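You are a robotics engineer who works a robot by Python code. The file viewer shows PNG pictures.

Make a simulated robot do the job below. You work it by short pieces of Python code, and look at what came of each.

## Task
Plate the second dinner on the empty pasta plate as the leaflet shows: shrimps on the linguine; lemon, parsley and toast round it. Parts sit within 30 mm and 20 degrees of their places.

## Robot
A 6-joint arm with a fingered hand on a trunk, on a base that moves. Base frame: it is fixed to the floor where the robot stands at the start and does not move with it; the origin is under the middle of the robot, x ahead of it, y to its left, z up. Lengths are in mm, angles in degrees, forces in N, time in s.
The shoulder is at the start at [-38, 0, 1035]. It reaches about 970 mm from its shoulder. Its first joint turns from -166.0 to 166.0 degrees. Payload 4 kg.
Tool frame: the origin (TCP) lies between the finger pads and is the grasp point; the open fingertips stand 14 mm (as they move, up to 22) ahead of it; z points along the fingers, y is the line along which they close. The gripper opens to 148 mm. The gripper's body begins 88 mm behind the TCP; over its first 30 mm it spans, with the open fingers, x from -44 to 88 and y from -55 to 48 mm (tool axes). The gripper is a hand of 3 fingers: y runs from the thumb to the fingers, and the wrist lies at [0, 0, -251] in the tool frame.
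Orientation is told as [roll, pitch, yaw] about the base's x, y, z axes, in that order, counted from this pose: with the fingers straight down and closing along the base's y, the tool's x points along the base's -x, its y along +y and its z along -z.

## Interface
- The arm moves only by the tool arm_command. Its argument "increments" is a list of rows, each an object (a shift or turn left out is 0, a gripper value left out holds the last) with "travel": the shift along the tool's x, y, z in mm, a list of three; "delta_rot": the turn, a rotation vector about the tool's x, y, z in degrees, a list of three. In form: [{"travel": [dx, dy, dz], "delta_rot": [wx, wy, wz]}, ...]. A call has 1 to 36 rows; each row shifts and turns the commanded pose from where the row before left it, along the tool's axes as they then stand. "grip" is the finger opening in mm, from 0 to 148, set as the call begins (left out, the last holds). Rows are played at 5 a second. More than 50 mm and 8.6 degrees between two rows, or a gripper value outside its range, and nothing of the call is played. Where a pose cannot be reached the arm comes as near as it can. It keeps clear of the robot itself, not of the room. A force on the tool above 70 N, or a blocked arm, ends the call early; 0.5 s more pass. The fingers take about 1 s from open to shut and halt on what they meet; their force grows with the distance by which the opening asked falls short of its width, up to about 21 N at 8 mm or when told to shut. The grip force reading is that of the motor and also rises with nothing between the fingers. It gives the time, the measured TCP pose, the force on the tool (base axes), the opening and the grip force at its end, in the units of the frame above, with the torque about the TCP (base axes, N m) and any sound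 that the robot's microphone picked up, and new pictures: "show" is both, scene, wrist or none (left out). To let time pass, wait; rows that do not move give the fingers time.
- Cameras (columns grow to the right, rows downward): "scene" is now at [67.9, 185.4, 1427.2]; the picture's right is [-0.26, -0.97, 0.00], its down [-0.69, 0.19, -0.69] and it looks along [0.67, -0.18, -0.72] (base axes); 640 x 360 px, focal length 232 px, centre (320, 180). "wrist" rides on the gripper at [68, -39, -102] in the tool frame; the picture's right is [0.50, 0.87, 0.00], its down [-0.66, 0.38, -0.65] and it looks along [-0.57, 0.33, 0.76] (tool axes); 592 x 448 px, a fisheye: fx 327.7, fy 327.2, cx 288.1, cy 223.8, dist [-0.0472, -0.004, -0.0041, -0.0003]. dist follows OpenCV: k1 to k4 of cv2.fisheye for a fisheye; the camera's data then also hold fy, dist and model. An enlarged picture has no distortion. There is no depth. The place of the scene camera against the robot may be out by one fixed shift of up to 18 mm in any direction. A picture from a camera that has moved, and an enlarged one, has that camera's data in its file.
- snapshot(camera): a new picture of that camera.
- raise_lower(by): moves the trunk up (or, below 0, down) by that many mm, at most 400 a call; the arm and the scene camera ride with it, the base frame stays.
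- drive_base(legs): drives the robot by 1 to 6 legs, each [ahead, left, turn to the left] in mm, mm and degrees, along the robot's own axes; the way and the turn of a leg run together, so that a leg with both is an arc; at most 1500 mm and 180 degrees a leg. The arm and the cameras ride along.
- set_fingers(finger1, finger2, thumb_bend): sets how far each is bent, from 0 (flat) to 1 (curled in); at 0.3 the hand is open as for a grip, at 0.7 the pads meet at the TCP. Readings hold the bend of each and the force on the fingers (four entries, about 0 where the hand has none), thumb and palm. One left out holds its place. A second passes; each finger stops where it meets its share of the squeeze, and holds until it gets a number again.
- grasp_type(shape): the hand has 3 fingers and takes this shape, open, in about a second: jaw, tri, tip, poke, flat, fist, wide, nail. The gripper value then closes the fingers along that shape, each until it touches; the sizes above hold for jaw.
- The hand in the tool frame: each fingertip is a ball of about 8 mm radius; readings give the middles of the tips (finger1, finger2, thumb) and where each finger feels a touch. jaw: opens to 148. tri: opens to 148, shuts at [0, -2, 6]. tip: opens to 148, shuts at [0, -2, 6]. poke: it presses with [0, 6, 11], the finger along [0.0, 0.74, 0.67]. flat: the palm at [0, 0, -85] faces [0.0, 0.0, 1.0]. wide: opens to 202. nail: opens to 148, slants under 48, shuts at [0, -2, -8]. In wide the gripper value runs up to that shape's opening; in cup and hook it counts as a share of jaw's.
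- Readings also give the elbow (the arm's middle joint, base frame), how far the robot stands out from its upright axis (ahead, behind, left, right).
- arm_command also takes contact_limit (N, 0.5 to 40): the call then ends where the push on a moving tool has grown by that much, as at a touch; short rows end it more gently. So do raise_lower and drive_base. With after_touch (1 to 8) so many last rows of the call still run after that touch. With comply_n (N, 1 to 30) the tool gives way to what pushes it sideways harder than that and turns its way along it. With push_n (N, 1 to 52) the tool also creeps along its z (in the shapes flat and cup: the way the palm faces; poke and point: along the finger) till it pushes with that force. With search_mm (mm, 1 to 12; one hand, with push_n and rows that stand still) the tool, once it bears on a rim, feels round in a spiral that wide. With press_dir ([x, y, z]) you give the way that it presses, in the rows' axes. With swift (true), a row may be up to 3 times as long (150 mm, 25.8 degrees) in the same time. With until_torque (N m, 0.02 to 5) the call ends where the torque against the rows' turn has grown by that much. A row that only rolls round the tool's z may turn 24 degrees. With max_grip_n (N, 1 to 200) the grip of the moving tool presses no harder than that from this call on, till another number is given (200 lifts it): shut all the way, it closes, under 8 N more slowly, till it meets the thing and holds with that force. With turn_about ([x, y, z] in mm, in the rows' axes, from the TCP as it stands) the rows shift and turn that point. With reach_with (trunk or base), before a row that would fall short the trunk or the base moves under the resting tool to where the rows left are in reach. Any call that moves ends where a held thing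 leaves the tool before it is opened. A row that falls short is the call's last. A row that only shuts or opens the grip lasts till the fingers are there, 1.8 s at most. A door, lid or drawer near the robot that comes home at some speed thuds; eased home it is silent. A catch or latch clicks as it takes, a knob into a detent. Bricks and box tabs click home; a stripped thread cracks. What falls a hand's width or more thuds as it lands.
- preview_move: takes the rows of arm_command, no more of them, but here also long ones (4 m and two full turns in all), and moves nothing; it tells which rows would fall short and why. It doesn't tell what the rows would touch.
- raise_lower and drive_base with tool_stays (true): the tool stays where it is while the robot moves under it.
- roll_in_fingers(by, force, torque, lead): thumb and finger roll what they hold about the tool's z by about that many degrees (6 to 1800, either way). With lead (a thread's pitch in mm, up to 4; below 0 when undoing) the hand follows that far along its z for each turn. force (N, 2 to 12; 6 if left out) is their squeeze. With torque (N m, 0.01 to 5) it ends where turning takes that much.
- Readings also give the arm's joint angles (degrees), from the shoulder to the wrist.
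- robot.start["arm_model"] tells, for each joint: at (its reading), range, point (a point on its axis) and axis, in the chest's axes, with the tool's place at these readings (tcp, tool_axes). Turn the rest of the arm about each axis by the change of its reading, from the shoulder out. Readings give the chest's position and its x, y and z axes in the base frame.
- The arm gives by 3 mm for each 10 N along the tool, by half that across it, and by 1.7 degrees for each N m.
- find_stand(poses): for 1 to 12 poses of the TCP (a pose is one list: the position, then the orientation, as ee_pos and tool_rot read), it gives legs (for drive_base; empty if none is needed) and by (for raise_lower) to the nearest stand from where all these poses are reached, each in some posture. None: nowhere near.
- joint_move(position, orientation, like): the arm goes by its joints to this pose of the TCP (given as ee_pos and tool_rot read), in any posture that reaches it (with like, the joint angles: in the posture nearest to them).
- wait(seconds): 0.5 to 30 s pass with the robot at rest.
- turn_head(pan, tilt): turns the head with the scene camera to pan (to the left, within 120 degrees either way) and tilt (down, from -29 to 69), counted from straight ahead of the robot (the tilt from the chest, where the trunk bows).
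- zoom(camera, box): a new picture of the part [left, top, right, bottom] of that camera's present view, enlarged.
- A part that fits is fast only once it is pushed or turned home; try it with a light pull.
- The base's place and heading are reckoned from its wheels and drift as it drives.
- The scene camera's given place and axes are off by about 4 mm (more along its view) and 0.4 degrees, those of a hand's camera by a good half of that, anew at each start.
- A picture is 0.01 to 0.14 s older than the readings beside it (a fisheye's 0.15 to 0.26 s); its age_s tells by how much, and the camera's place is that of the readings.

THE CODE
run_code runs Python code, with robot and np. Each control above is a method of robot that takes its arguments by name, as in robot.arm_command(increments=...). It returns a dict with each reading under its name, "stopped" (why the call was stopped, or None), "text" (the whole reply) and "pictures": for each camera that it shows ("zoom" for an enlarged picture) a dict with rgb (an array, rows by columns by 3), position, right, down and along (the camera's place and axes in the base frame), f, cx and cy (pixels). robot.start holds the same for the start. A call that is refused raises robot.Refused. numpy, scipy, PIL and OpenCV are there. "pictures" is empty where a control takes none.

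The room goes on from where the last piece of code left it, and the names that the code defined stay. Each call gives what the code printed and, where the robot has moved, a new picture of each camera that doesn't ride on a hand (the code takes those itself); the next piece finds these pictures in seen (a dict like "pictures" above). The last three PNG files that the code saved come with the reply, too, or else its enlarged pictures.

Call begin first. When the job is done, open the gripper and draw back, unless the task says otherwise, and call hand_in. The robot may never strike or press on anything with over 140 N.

Request:
begin()

```text
The code runs in /workdir/runs/start0.
time: 0.0
ee_pos: [295.4, -274.2, 1087.2]
tool_rot: [-0.1, 0.1, 0.0]
contact_force: [0.0, -0.3, 0.4]
torque: [-0.03, 0.04, 0.01]
opening: 147.8
grasp_force: 0.1
shape: jaw
bend: [0.3, 0.3, 0.3]
finger forces: [0.1, 0.0, 0.0, 0.0, 0.1, 0.0]
fingertips: [[71.0, 40.9, 6.1], [-70.6, 40.8, 6.0], [0.1, -82.4, 5.6]]
joint angles: [45.3, 0.2, 0.0, 98.6, 7.8, 73.8, -137.0]
elbow: [57.9, -28.7, 1399.3]
trunk travel left (down, up): [-186.0, 131.0]
robot x, y, heading: [-3.1, 1.3, 0.0]
stands out: [378.0, 311.0, 352.0, 366.0]
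chest position: [-66.7, 0.5, 1040.6]
chest axes: [[0.983, 0.0, -0.1838], [0.0, 1.0, 0.0], [0.1838, 0.0, 0.983]]
head pan, tilt: [-15.1, 46.0]
at 0 s; pictures: scene
```

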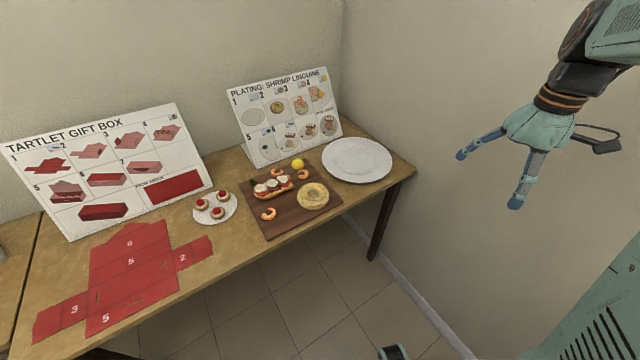

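```python
from PIL import Image
import json
print({k:(v if k!='pictures' else None) for k,v in robot.start.items() if k!='text'})
def sv(p,name):
    Image.fromarray(p['rgb']).save(name)
r=robot.zoom(camera='scene',box=[220,60,350,170]); p=r['pictures']['zoom']; sv(p,'a.png'); print({k:v for k,v in p.items() if k!='rgb'}, p['rgb'].shape)
r=robot.zoom(camera='scene',box=[230,130,410,250]); p=r['pictures']['zoom']; sv(p,'b.png'); print({k:v for k,v in p.items() if k!='rgb'})
r=robot.snapshot(camera='wrist'); p=r['pictures']['wrist']; sv(p,'c.png'); print({k:v for k,v in p.items() if k!='rgb'})
```

```text
{'stopped': None, 'time': 0.0, 'ee_pos': [295.4, -274.2, 1087.2], 'tool_rot': [-0.1, 0.1, 0.0], 'contact_force': [0.0, -0.3, 0.4], 'torque': [-0.03, 0.04, 0.01], 'opening': 147.8, 'grasp_force': 0.1, 'shape': 'jaw', 'bend': [0.3, 0.3, 0.3], 'finger forces': [0.1, 0.0, 0.0, 0.0, 0.1, 0.0], 'fingertips': [[71.0, 40.9, 6.1], [-70.6, 40.8, 6.0], [0.1, -82.4, 5.6]], 'joint angles': [45.3, 0.2, 0.0, 98.6, 7.8, 73.8, -137.0], 'elbow': [57.9, -28.7, 1399.3], 'trunk travel left (down, up)': [-186.0, 131.0], 'robot x, y, heading': [-3.1, 1.3, 0.0], 'stands out': [378.0, 311.0, 352.0, 366.0], 'chest position': [-66.7, 0.5, 1040.6], 'chest axes': [[0.983, 0.0, -0.1838], [0.0, 1.0, 0.0], [0.1838, 0.0, 0.983]], 'head pan, tilt': [-15.1, 46.0], 'pictures': None, 'arm_model': {'at': [45.28, 0.23, 0.0, 98.6, 7.81, 73.83, -136.98], 'range': [[-164.0, 164.0], [-84.0, 118.0], [0.0, 0.0], [2.0, 147.0], [-164.0, 164.0], [-115.0, 115.0], [-172.0, 172.0]], 'point': [[30.0, 0.0, -167.5], [30.0, 0.0, 0.0], [30.3, -0.3, 112.3], [57.8, -28.1, 374.2], [138.8, -109.9, 394.9], [302.2, -274.9, 358.8], [315.1, -274.9, 290.0]], 'axis': [[0.0, 0.0, -1.0], [0.7106, 0.7036, 0.0], [0.0, 0.0, 0.0], [0.7106, 0.7036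, 0.0], [0.6953, -0.7021, -0.1534], [0.7186, 0.6823, 0.1342], [0.1837, -0.0001, -0.983]], 'slides': [False, False, False, False, False, False, False], 'tcp': [348.2, -274.9, 112.4], 'tool_axes': [[-0.983, -0.0001, -0.1837], [-0.0001, 1.0, -0.0001], [0.1837, -0.0001, -0.983]]}}
{'position': array([  67.9,  185.4, 1427.2]), 'right': array([-0.2611, -0.9653,  0.    ]), 'down': array([-0.6943,  0.1878, -0.6948]), 'along': array([ 0.6707, -0.1814, -0.7192]), 'f': 757.5, 'cx': 434.5, 'cy': 392.7, 'age_s': 0.04} (360, 640, 3)
{'position': array([  67.9,  185.4, 1427.2]), 'right': array([-0.2611, -0.9653,  0.    ]), 'down': array([-0.6943,  0.1878, -0.6948]), 'along': array([ 0.6707, -0.1814, -0.7192]), 'f': 694.4, 'cx': 320.0, 'cy': 150.0, 'age_s': 0.04}
{'position': array([ 226.3, -316.5, 1188.6]), 'right': array([-0.4992,  0.8665,  0.001 ]), 'down': array([0.6565, 0.3776, 0.653 ]), 'along': array([ 0.5655,  0.3266, -0.7574]), 'f': 327.7, 'cx': 288.1, 'cy': 223.8, 'fy': 327.2, 'dist': array([-0.0472, -0.004 , -0.0041, -0.0003]), 'model': 'fisheye', 'age_s': 0.167}
at 0 s; pictures: a.png, b.png, c.png
```

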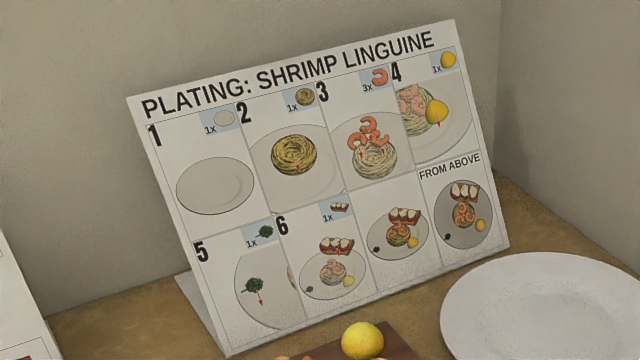

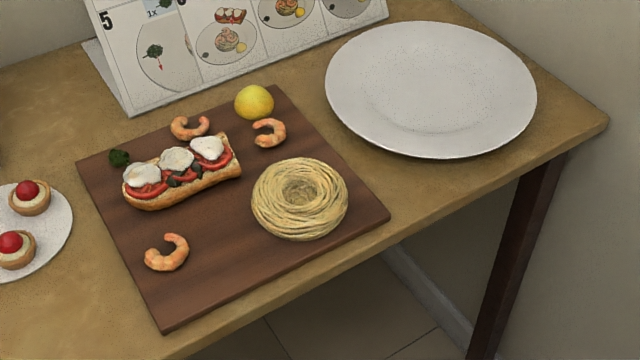

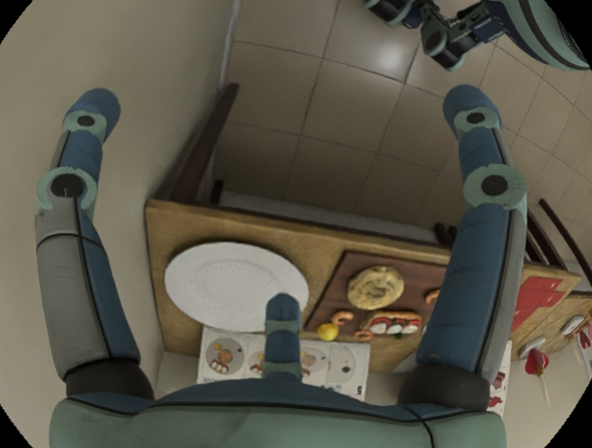

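```python
def zm(box,name,cam='scene',up=1):
    r=robot.zoom(camera=cam,box=box); p=r['pictures']['zoom']
    im=Image.fromarray(p['rgb'])
    if up!=1: im=im.resize((int(im.width*up),int(im.height*up)),Image.LANCZOS)
    im.save(name); return p
p1=zm([280,100,350,150],'a.png',up=2)
p2=zm([230,115,300,170],'b.png',up=2)
p3=zm([255,70,335,120],'c.png',up=2)
print(p1['f'],p2['f'],p3['f'])
```

```text
1666.6 1515.1 1666.6
at 0 s; pictures: a.png, b.png, c.png
```

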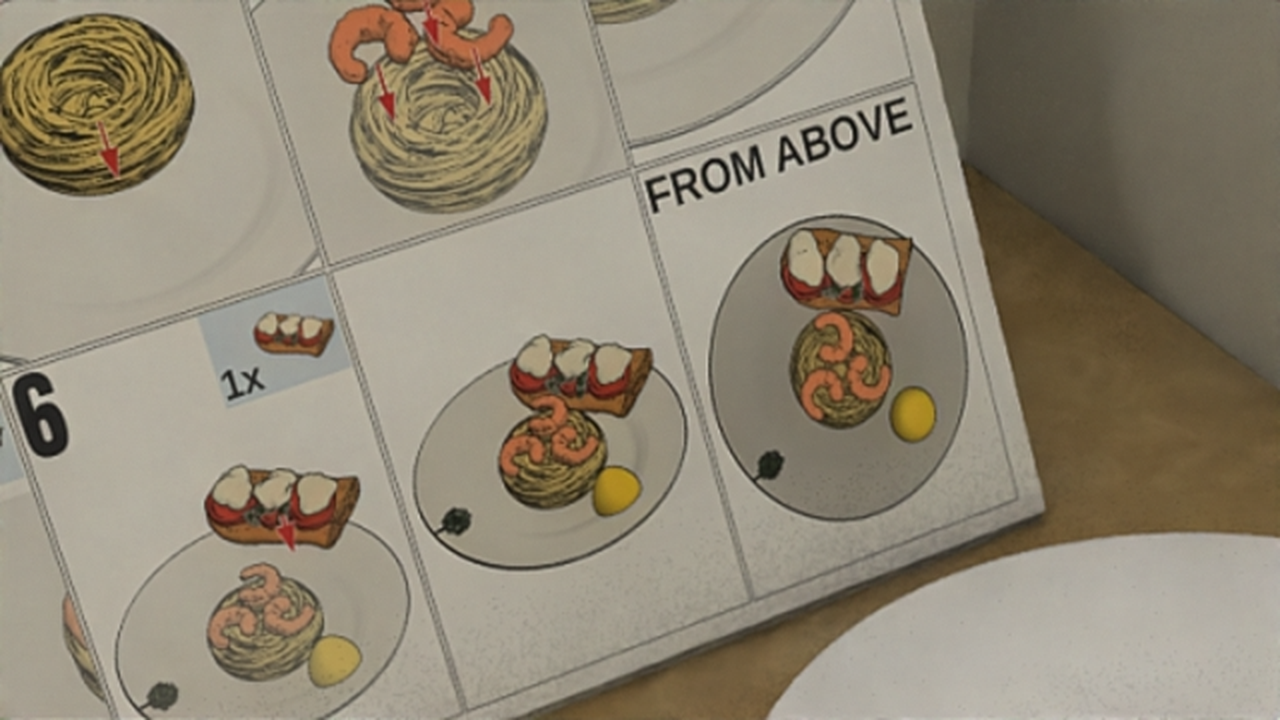

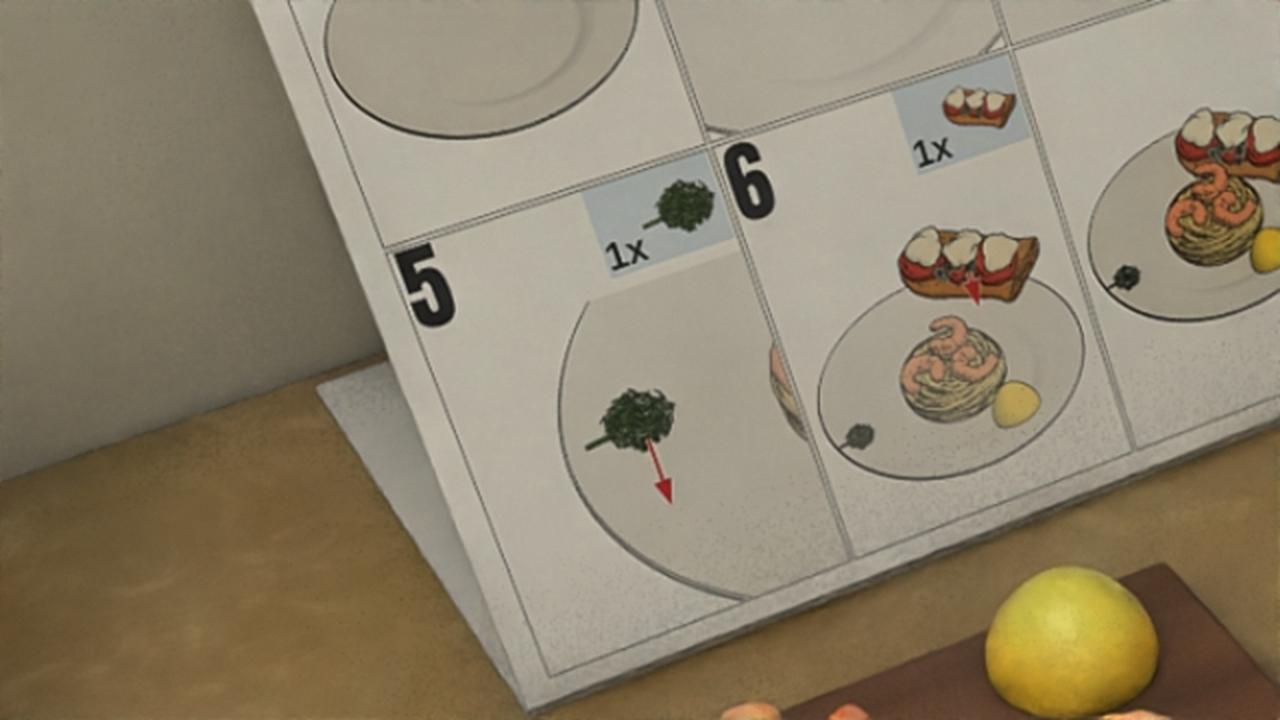

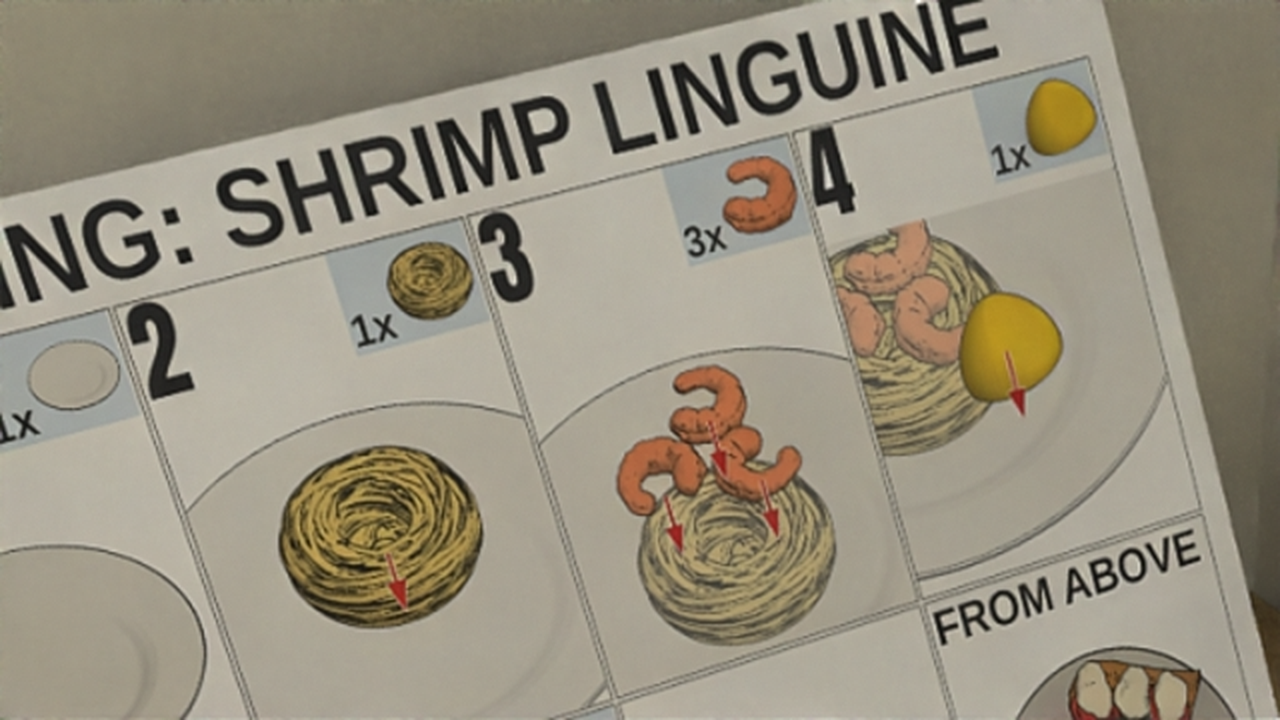

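```python
import cv2
from scipy.spatial.transform import Rotation as Rot
S0=robot.start['pictures']['scene']
W0=robot.snapshot(camera='wrist')['pictures']['wrist']
ims=[]
for pan,tilt in [(45,35),(100,35),(-70,45),(0,69)]:
    r=robot.turn_head(pan=pan,tilt=tilt); ims.append(r['pictures']['scene']['rgb'])
Image.fromarray(np.vstack([np.hstack(ims[:2]),np.hstack(ims[2:])])).save('a.png')
r=robot.turn_head(pan=-15,tilt=46)
print(r['text'])
```

```text
time: 9.4
ee_pos: [295.4, -274.2, 1087.2]
tool_rot: [-0.1, 0.1, 0.0]
contact_force: [0.6, -0.2, -0.1]
torque: [0.03, 0.0, -0.03]
opening: 147.8
grasp_force: 0.0
shape: jaw
bend: [0.3, 0.3, 0.3]
finger forces: [0.0, 0.0, 0.0, 0.0, 0.0, 0.1]
fingertips: [[71.0, 40.9, 6.1], [-70.6, 40.8, 6.0], [0.1, -82.4, 5.6]]
joint angles: [45.3, 0.2, 0.0, 98.6, 7.8, 73.8, -137.0]
elbow: [57.9, -28.7, 1399.3]
trunk travel left (down, up): [-186.0, 131.0]
robot x, y, heading: [-3.1, 1.3, 0.0]
stands out: [378.0, 311.0, 352.0, 366.0]
chest position: [-66.7, 0.5, 1040.6]
chest axes: [[0.983, 0.0, -0.1838], [0.0, 1.0, 0.0], [0.1838, 0.0, 0.983]]
head pan, tilt: [-14.9, 45.9]
at 9 s; pictures: scene, a.png
```

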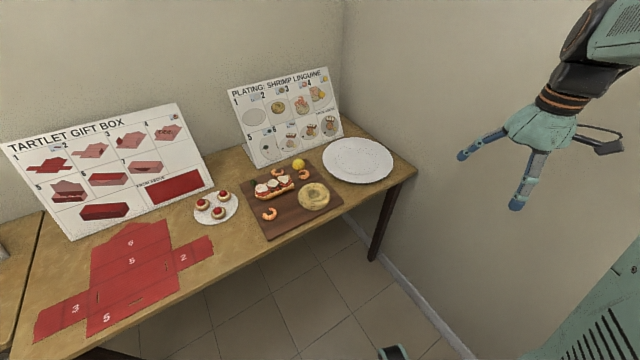

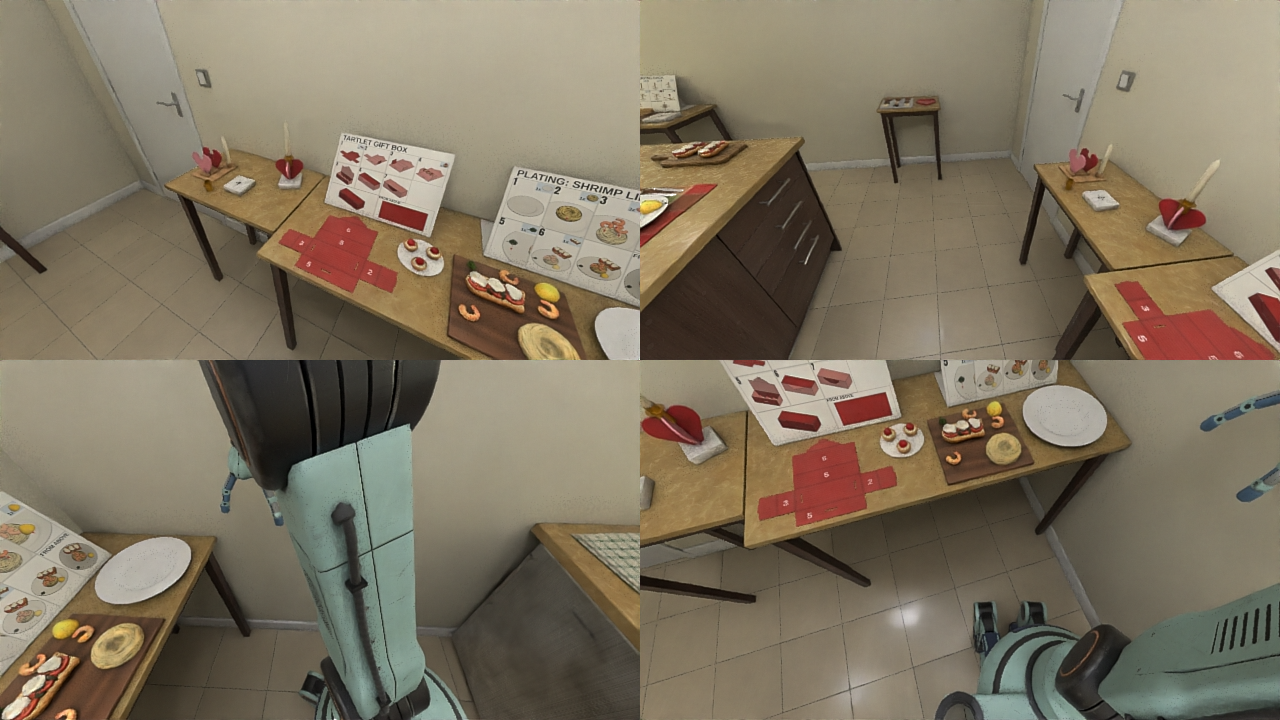

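```python
def ray(p,u,v):
    if p.get('model')=='fisheye':
        K=np.array([[p['f'],0,p['cx']],[0,p['fy'],p['cy']],[0,0,1.]])
        xd=(u-p['cx'])/p['f']; yd=(v-p['cy'])/p['fy']; td=np.hypot(xd,yd); k=p['dist']; t=td
        for _ in range(30):
            t=td/(1+k[0]*t**2+k[1]*t**4+k[2]*t**6+k[3]*t**8)
        s=np.sin(t)/max(td,1e-9); c=np.array([xd*s,yd*s,np.cos(t)])
    else:
        c=np.array([(u-p['cx'])/p['f'],(v-p['cy'])/p.get('fy',p['f']),1.])
    d=c[0]*np.array(p['right'])+c[1]*np.array(p['down'])+c[2]*np.array(p['along'])
    return np.array(p['position'],float), d/np.linalg.norm(d)
def proj(p,X):
    X=np.atleast_2d(np.array(X,float))-np.array(p['position'])
    x=X@np.array(p['right']); y=X@np.array(p['down']); z=X@np.array(p['along'])
    if p.get('model')=='fisheye':
        r=np.hypot(x,y); t=np.arctan2(r,z); k=p['dist']; td=t*(1+k[0]*t**2+k[1]*t**4+k[2]*t**6+k[3]*t**8)
        return np.c_[p['cx']+p['f']*td*x/np.maximum(r,1e-9),p['cy']+p['fy']*td*y/np.maximum(r,1e-9)]
    return np.c_[p['cx']+p['f']*x/z,p['cy']+p.get('fy',p['f'])*y/z]
def onz(p,u,v,z):
    o,d=ray(p,u,v); return o+d*(z-o[2])/d[2]
def tri(obs):
    A=np.zeros((3,3));b=np.zeros(3);rs=[ray(*o) for o in obs]
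    for o,d in rs:
        M=np.eye(3)-np.outer(d,d);A+=M;b+=M@o
    X=np.linalg.solve(A,b)
    return X,[round(float(np.linalg.norm(np.cross(X-o,d))),1) for o,d in rs]
np.set_printoptions(precision=1,suppress=True)
print('table corner',tri([(S0,417,170),(W0,147,203)]))
print('board corner near right',tri([(S0,343,203),(W0,345,251)]))
print('lemon',tri([(S0,298,164),(W0,328,332)]))
print('pasta',tri([(S0,313,195),(W0,375,287)]))
print('plate',tri([(S0,357,159),(W0,236,286)]))
print('leg foot',onz(S0,370,260,0), 'wall', onz(S0,440,335,0),onz(S0,470,359,0))
r=robot.turn_head(pan=120,tilt=35); sv(r['pictures']['scene'],'a.png')
zm([0,100,240,300],'b.png')
r=robot.turn_head(pan=-15,tilt=46)
```

```text
table corner (array([ 616.9, -369.4,  779.4]), [5.1, 5.1])
board corner near right (array([532.8, -24. , 787.8]), [1.8, 1.8])
lemon (array([750.7,  91.2, 809.1]), [1.3, 1.3])
pasta (array([570.6,  73.6, 812.1]), [5.6, 5.6])
plate (array([ 726.4, -152. ,  791.8]), [8.0, 8.0])
leg foot [ 624.9 -298.1    0. ] wall [ 152.8 -484.6    0. ] [  27.8 -566.2    0. ]
at 15 s; pictures: scene, a.png, b.png
```

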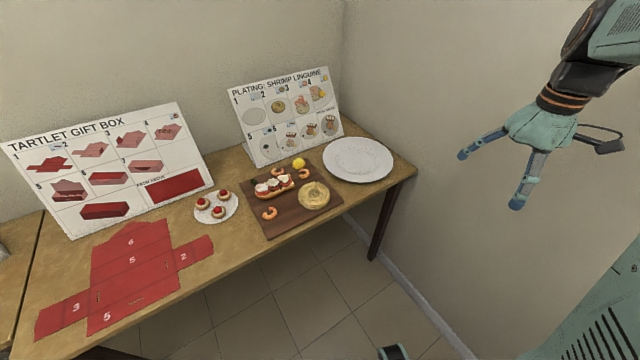

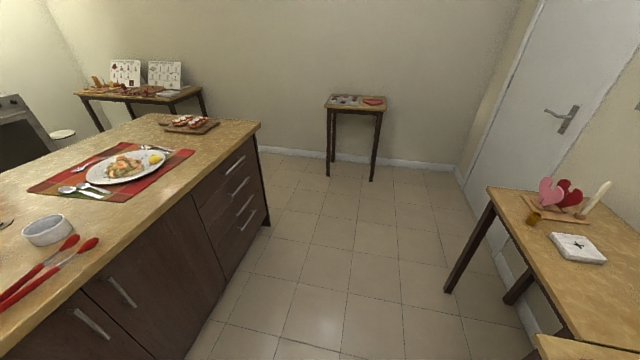

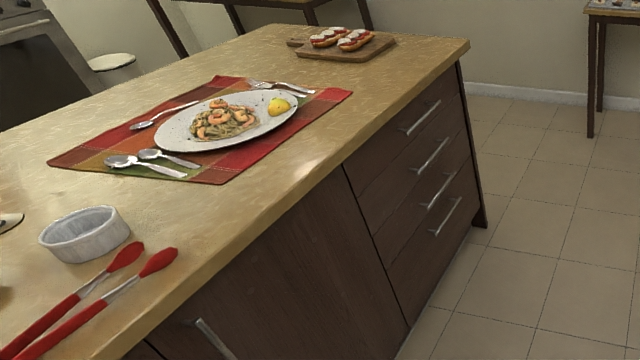

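```python
def ortho(p,z,x0,x1,y0,y1,s=1.0,grid=50,yaw=0,org=(0,0)):
    # picture: up = +x, right = -y (in frame turned by yaw about org)
    H=int((x1-x0)*s);W=int((y1-y0)*s)
    vv,uu=np.mgrid[0:H,0:W]
    a=x1-(vv+.5)/s; b=y1-(uu+.5)/s
    c,sn=np.cos(np.radians(yaw)),np.sin(np.radians(yaw))
    X=np.c_[(org[0]+c*a-sn*b).ravel(),(org[1]+sn*a+c*b).ravel(),np.full(H*W,z)]
    uv=proj(p,X).astype(np.float32)
    behind=((X-np.array(p['position']))@np.array(p['along']))<=0
    uv[behind]=-100
    im=cv2.remap(p['rgb'],uv[:,0].reshape(H,W),uv[:,1].reshape(H,W),cv2.INTER_CUBIC)
    if grid:
        ov=im.copy()
        for x in np.arange(np.ceil(x0/grid)*grid,x1,grid):
            v=int((x1-x)*s); cv2.line(ov,(0,v),(W,v),(0,255,255),1)
        for y in np.arange(np.ceil(y0/grid)*grid,y1,grid):
            u=int((y1-y)*s); cv2.line(ov,(u,0),(u,H),(0,255,255),1)
        im=cv2.addWeighted(ov,.3,im,.7,0)
        for x in np.arange(np.ceil(x0/grid)*grid,x1,grid):
            v=int((x1-x)*s); cv2.putText(im,'%d'%x,(2,v-2),0,.38,(0,255,255),1)
        for y in np.arange(np.ceil(y0/grid)*grid,y1,grid):
            u=int((y1-y)*s); cv2.putText(im,'%d'%y,(u+2,10),0,.38,(0,255,255),1)
    return im
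def si(im,name): Image.fromarray(im).save(name)
pz=zm([200,110,440,250],'z.png')
si(ortho(pz,785,400,1050,-450,450,1.3),'a.png')
r=robot.turn_head(pan=-10,tilt=69); pf=r['pictures']['scene']
si(ortho(pf,0,-300,1200,-800,900,.6,100),'b.png')
r=robot.turn_head(pan=-80,tilt=60); pf2=r['pictures']['scene']
si(ortho(pf2,0,-900,900,-1000,500,.5,100),'c.png')
r=robot.turn_head(pan=-15,tilt=46)
```

```text
at 19 s; pictures: scene, a.png, b.png, c.png
```

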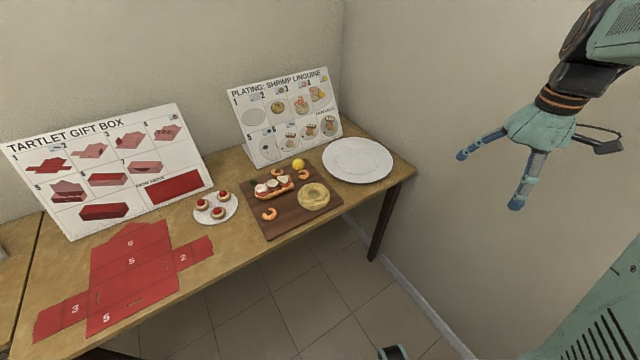

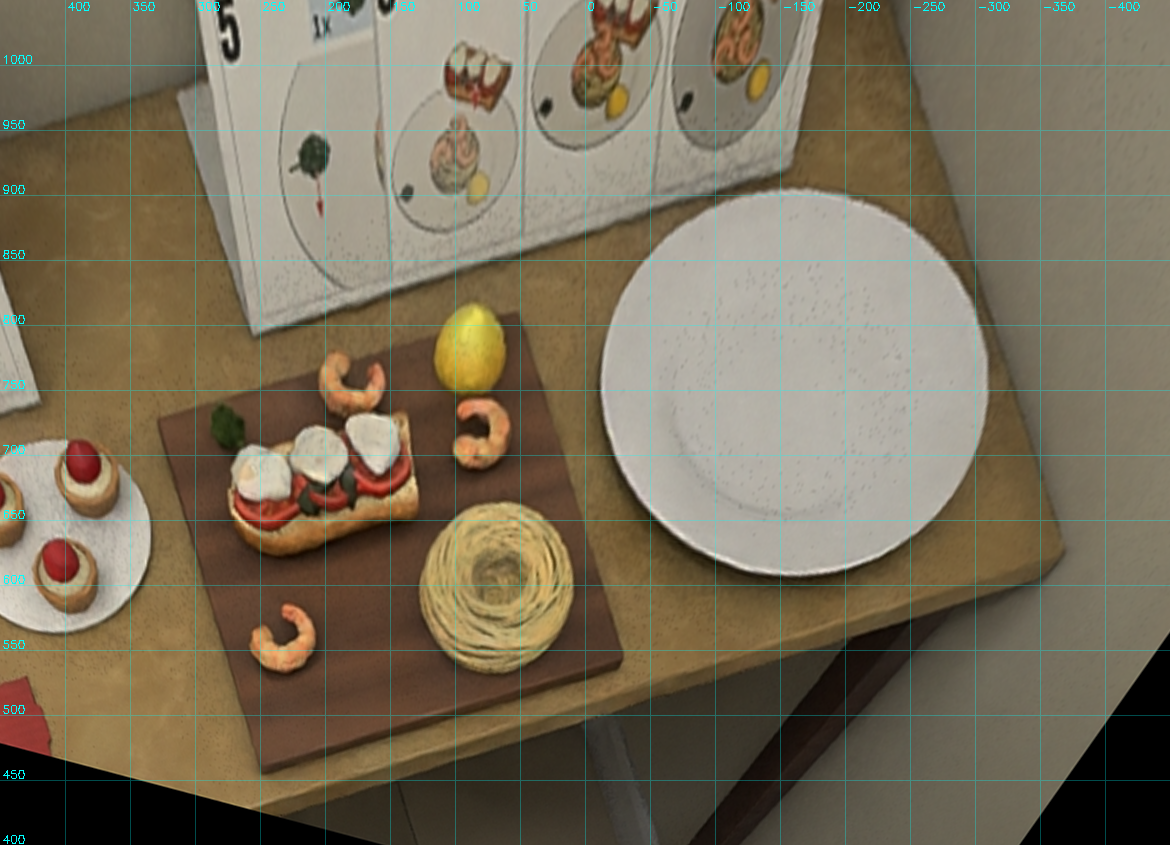

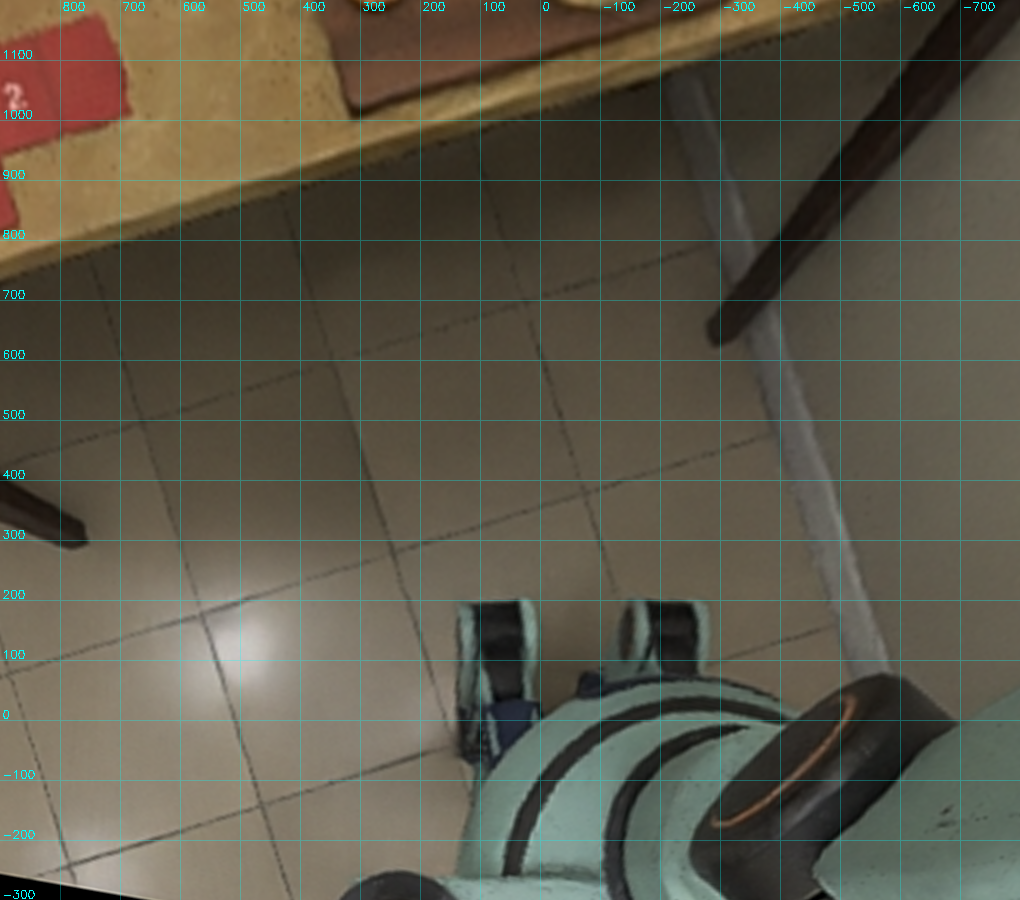

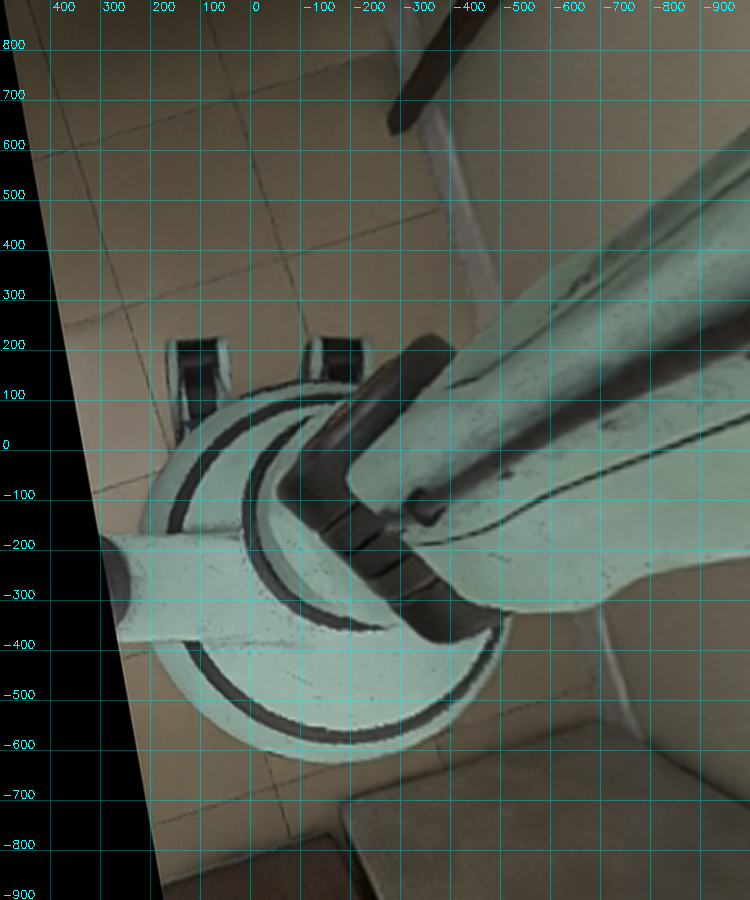

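```python
R0=np.diag([-1.,1,-1])
def Rof(rpy): return Rot.from_euler('xyz',rpy,degrees=True).as_matrix()@R0
def rpyof(R): return Rot.from_matrix(R@R0).as_euler('xyz',degrees=True)
ST={'r':r}
def upd(r): ST['r']=r; return r
def pose():
    r=ST['r']; return np.array(r['ee_pos'],float),Rof(r['tool_rot'])
def rows_to(P,R,step=40,astep=7,start=None):
    p0,Ra=start if start is not None else pose()
    P=np.array(P,float)
    rv=Rot.from_matrix(Ra.T@R).as_rotvec()
    n=int(max(1,np.ceil(np.linalg.norm(P-p0)/step),np.ceil(np.degrees(np.linalg.norm(rv))/astep)))
    rows=[];Rc=Ra.copy();dR=Rot.from_rotvec(rv/n).as_matrix()
    for i in range(n):
        rows.append({'travel':[float(x) for x in Rc.T@((P-p0)/n)],'delta_rot':[float(x) for x in np.degrees(rv/n)]}); Rc=Rc@dR
    return rows
def brief(r):
    print('t',r['time'],'pos',r['ee_pos'],'rot',r['tool_rot'],'F',r['contact_force'],'open',r['opening'],'gf',r['grasp_force'],'ff',r['finger forces'],'J',r['joint angles'],'stop',r['stopped'])
def go(P,rpy=None,step=40,astep=7,quiet=False,**kw):
    R=pose()[1] if rpy is None else (Rof(rpy) if np.ndim(rpy)==1 else rpy)
    rows=rows_to(P,R,step,astep)
    while rows:
        r=upd(robot.arm_command(increments=rows[:36],**kw)); rows=rows[36:]
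        if r['stopped']: break
    if not quiet or r['stopped']: brief(r)
    return r
for poses in ([[760,-130,830,0,0,17],[720,270,800,0,0,17],[560,230,800,0,0,17],[840,-130,820,0,0,17],[840,-130,1000,0,0,17]],):
    print(robot.find_stand(poses=poses)['text'])
print(robot.preview_move(increments=rows_to([330,-100,1080],Rof([0,0,0])))['text'])
```

```text
legs: [[300.0, -75.0, 0.0]]
by: 100.0
every row is in reach
fingertips at the last pose, as now bent (base frame): [[259.0, -60.0, 1074.0], [401.0, -60.0, 1074.0], [330.0, -183.0, 1074.0]]
at 19 s; pictures: scene
```

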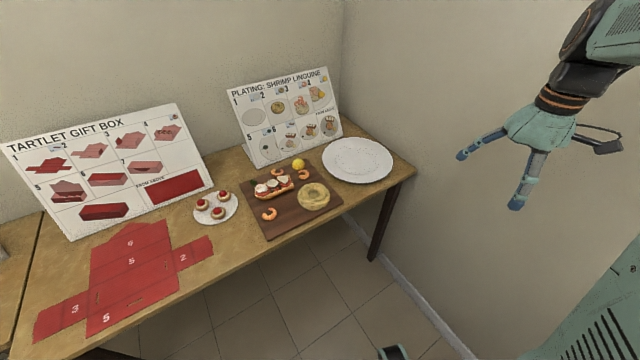

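```python
r=go([320,-110,1100],[0,0,0])
print(r['stands out'])
r=upd(robot.drive_base(legs=[[0,0,17],[220,-80,0]])); print(r['text'])
r=upd(robot.turn_head(pan=-15,tilt=50))
```

```text
t 20.8 pos [317.3, -112.8, 1097.2] rot [-0.2, 0.0, 0.0] F [0.4, 0.8, -0.3] open 147.8 gf 0.1 ff [0.1, 0.0, 0.0, 0.0, 0.0, 0.1] J [20.9, -11.1, 0.0, 107.6, 3.7, 73.6, -111.6] stop None
[401.0, 311.0, 352.0, 260.0]
time: 23.8
ee_pos: [570.3, -28.3, 1097.0]
tool_rot: [0.0, 0.0, 17.2]
contact_force: [0.7, 0.6, -1.3]
torque: [-0.02, 0.02, 0.0]
opening: 147.8
grasp_force: 0.0
shape: jaw
bend: [0.3, 0.3, 0.3]
finger forces: [0.0, 0.0, 0.1, 0.0, 0.0, 0.1]
fingertips: [[71.0, 40.9, 6.1], [-70.6, 40.8, 6.0], [0.1, -82.4, 5.6]]
joint angles: [21.1, -11.0, 0.0, 107.5, 3.9, 73.7, -111.9]
elbow: [230.0, -4.3, 1406.2]
trunk travel left (down, up): [-186.0, 131.0]
robot x, y, heading: [231.8, -14.3, 17.0]
stands out: [401.0, 311.0, 352.0, 260.0]
chest position: [167.6, -33.8, 1041.1]
chest axes: [[0.9397, 0.2883, -0.184], [-0.2933, 0.956, 0.0001], [0.176, 0.0539, 0.9829]]
head pan, tilt: [-15.0, 45.9]
at 25 s; pictures: scene
```

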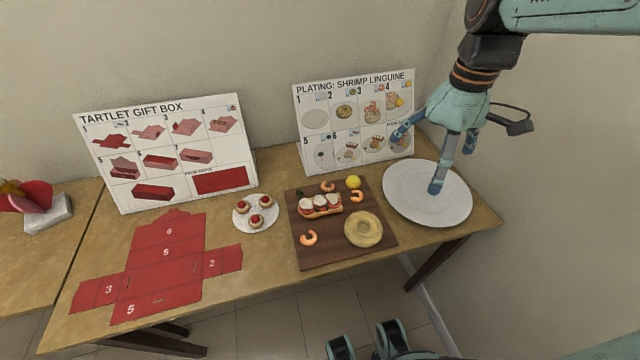

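```python
r=go([520,-130,1100],[0,0,17])
r=upd(robot.turn_head(pan=-30,tilt=35)); S1=r['pictures']['scene']
L1=zm([240,110,410,245],'a.png',up=2)
print({k:v for k,v in S1.items() if k!='rgb'})
W1=robot.snapshot(camera='wrist')['pictures']['wrist']; sv(W1,'b.png')
```

```text
t 25.9 pos [528.3, -112.1, 1101.0] rot [0.1, -0.1, 17.2] F [0.2, -0.9, -0.6] open 147.8 gf 0.0 ff [0.0, 0.0, 0.0, 0.1, 0.0, 0.0] J [38.6, -14.4, 0.0, 112.1, 7.0, 74.1, -130.0] stop None
{'position': array([ 238.8,  183.6, 1420.8]), 'right': array([ 0., -1.,  0.]), 'down': array([-0.8, -0. , -0.6]), 'along': array([ 0.6,  0. , -0.8]), 'f': 231.5, 'cx': 320.0, 'cy': 180.0, 'age_s': 0.018}
at 27 s; pictures: scene, a.png, b.png
```

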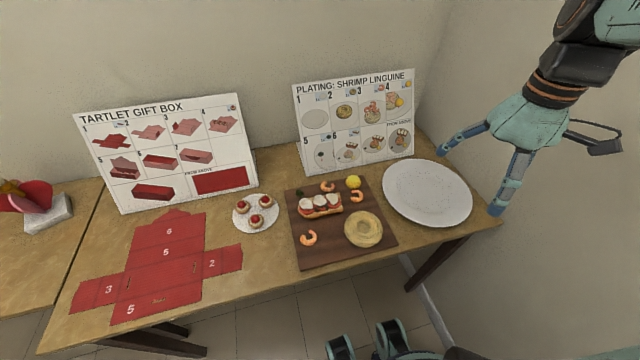

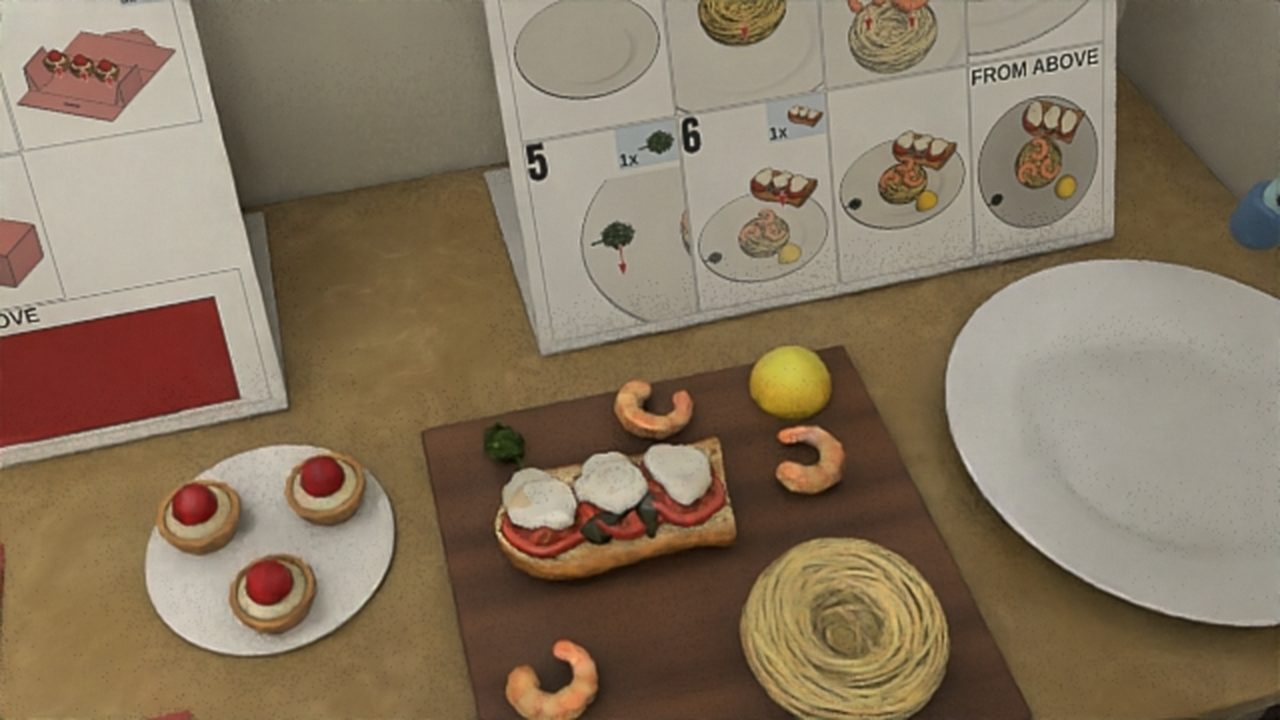

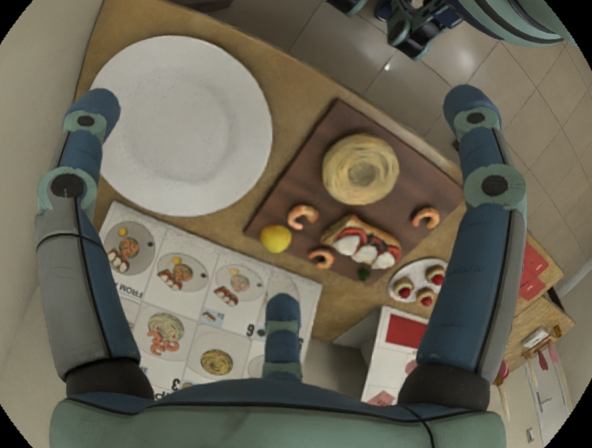

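```python
print(r['text'])
r=upd(robot.turn_head(pan=-28,tilt=36)); print(r['text'])
```

```text
time: 26.9
ee_pos: [528.3, -112.2, 1100.9]
tool_rot: [0.0, 0.0, 17.2]
contact_force: [-0.7, 0.4, -0.4]
torque: [-0.03, 0.01, -0.03]
opening: 147.8
grasp_force: 0.0
shape: jaw
bend: [0.3, 0.3, 0.3]
finger forces: [0.1, 0.0, 0.0, 0.0, 0.1, 0.1]
fingertips: [[71.0, 40.9, 6.1], [-70.6, 40.8, 6.0], [0.1, -82.4, 5.6]]
joint angles: [38.4, -14.4, 0.0, 112.0, 6.8, 74.1, -129.8]
elbow: [210.6, 15.1, 1407.3]
trunk travel left (down, up): [-186.0, 131.0]
robot x, y, heading: [232.3, -14.3, 17.0]
stands out: [336.0, 311.0, 351.0, 272.0]
chest position: [168.0, -33.8, 1041.1]
chest axes: [[0.9397, 0.2883, -0.1838], [-0.2933, 0.956, 0.0], [0.1757, 0.0539, 0.983]]
head pan, tilt: [-15.0, 50.0]
cut short: leg 1
time: 27.9
ee_pos: [528.3, -112.2, 1100.9]
tool_rot: [0.0, 0.0, 17.2]
contact_force: [0.3, -0.2, 0.4]
torque: [0.01, -0.02, -0.04]
opening: 147.8
grasp_force: 0.0
shape: jaw
bend: [0.3, 0.3, 0.3]
finger forces: [0.0, 0.1, 0.1, 0.0, 0.0, 0.0]
fingertips: [[71.0, 40.9, 6.1], [-70.6, 40.8, 6.0], [0.1, -82.4, 5.6]]
joint angles: [38.4, -14.4, 0.0, 112.0, 6.8, 74.1, -129.8]
elbow: [210.6, 15.1, 1407.3]
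trunk travel left (down, up): [-186.0, 131.0]
robot x, y, heading: [232.3, -14.3, 17.0]
stands out: [336.0, 311.0, 351.0, 272.0]
chest position: [168.0, -33.8, 1041.1]
chest axes: [[0.9397, 0.2883, -0.1838], [-0.2933, 0.956, 0.0], [0.1757, 0.0539, 0.983]]
head pan, tilt: [-15.0, 50.0]
cut short: leg 1
at 28 s; pictures: scene
```

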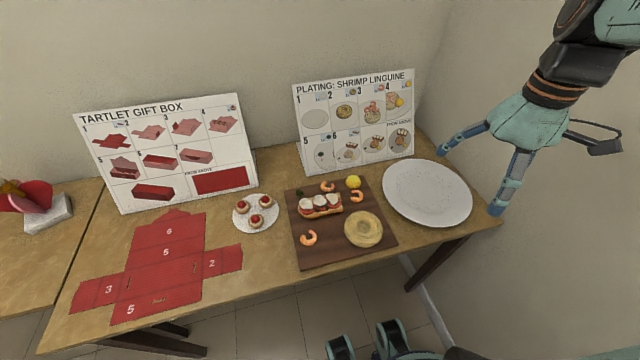

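```python
print(r['stopped'])
print(robot.preview_move(increments=rows_to([520,-130,1100],Rof([0,0,17])))['text'])
S1=robot.snapshot(camera='scene')['pictures']['scene']
L1=zm([280,60,430,185],'a.png',up=2)
L2=zm([370,115,425,160],'b.png',up=2)
print(L1['f'],L2['f'])
```

```text
None
would fall short: row 1 (row 1: the arm would meet the robot's body; short by 20.0 mm and 0.0 degrees; the last pose is in reach with the trunk moved by 50.0 mm; with reach_with the robot looks for a place from which the rows are in reach)
fingertips at the last pose, as now bent (base frame): [[439.0, -112.0, 1094.0], [575.0, -71.0, 1094.0], [542.0, -209.0, 1094.0]]
666.6 1851.8
at 28 s; pictures: scene, a.png, b.png
```

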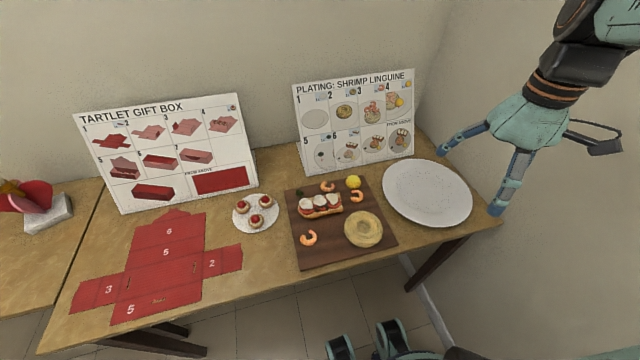

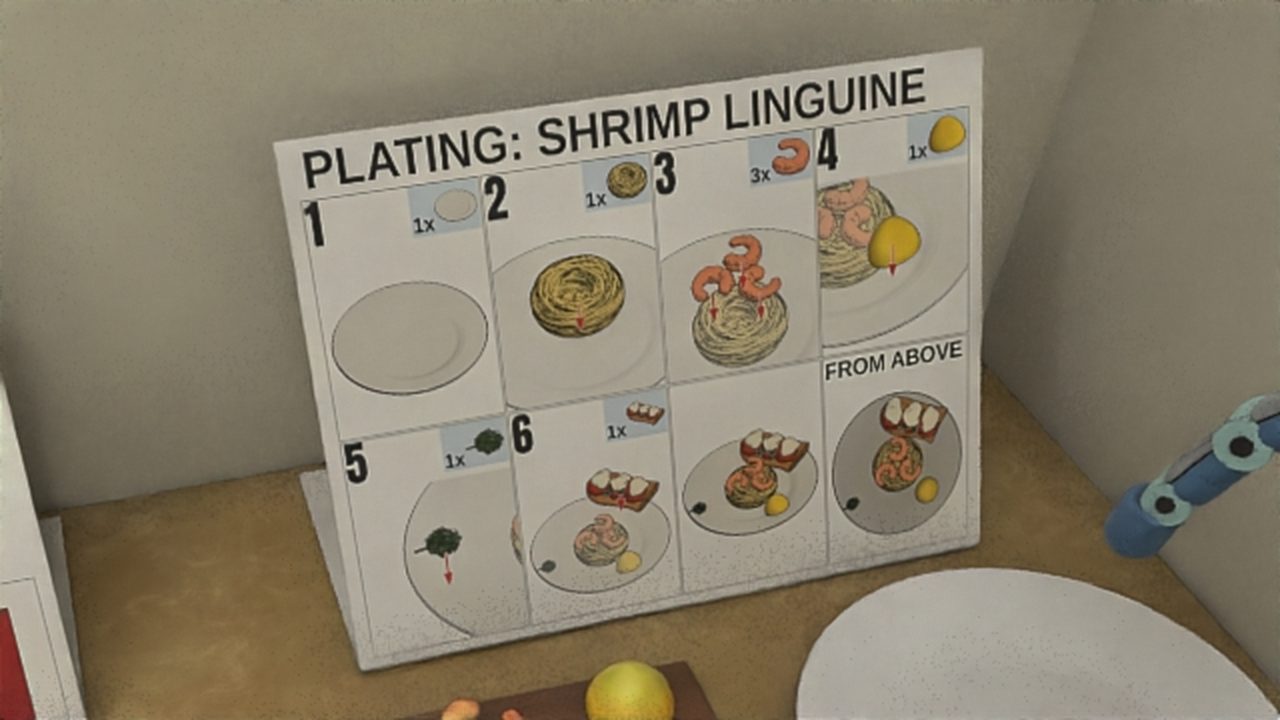

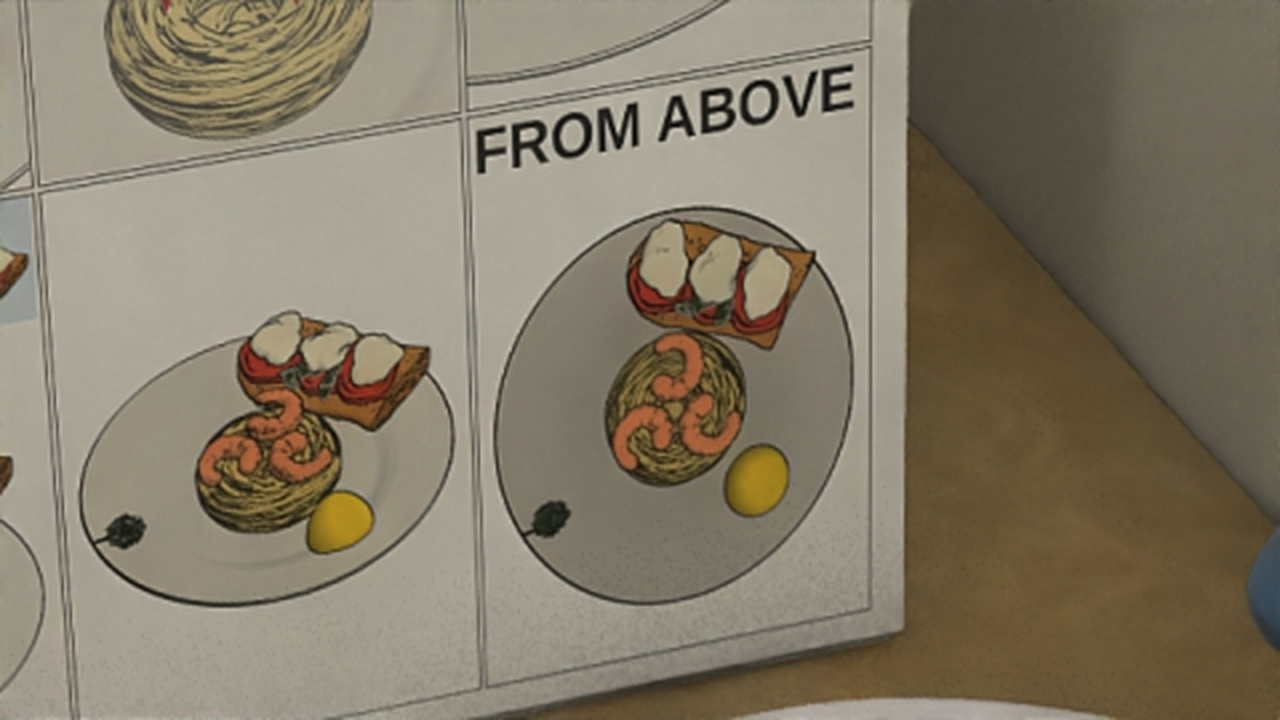

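```python
src=np.float32([[468,118],[871,46],[871,609],[487,686]])/2
Wp,Hp=700,950
Hm=cv2.getPerspectiveTransform(src-0.25,np.float32([[0,0],[Wp,0],[Wp,Hp],[0,Hp]]))
pan=cv2.warpPerspective(L2['rgb'],Hm,(Wp,Hp),flags=cv2.INTER_CUBIC)
si(pan,'a.png')
# plate outline
g=cv2.cvtColor(pan,cv2.COLOR_RGB2GRAY).astype(float)
pts=[]
for a in np.radians(np.arange(0,360,4)):
    rr=np.arange(290,345,.5); xs=350+rr*np.cos(a); ys=520+rr*np.sin(a)
    v=cv2.remap(g.astype(np.float32),xs.astype(np.float32)[None],ys.astype(np.float32)[None],cv2.INTER_LINEAR)[0]
    i=np.argmin(v)
    if not(np.radians(255)<a<np.radians(325)): pts.append((xs[i],ys[i]))
e=cv2.fitEllipse(np.float32(pts)); print(e)
Z=zm([280,150,480,275],'b.png',up=2)
```

```text
((347.8779602050781, 536.6211547851562), (634.231201171875, 655.590087890625), 175.7670440673828)
at 28 s; pictures: a.png, b.png
```

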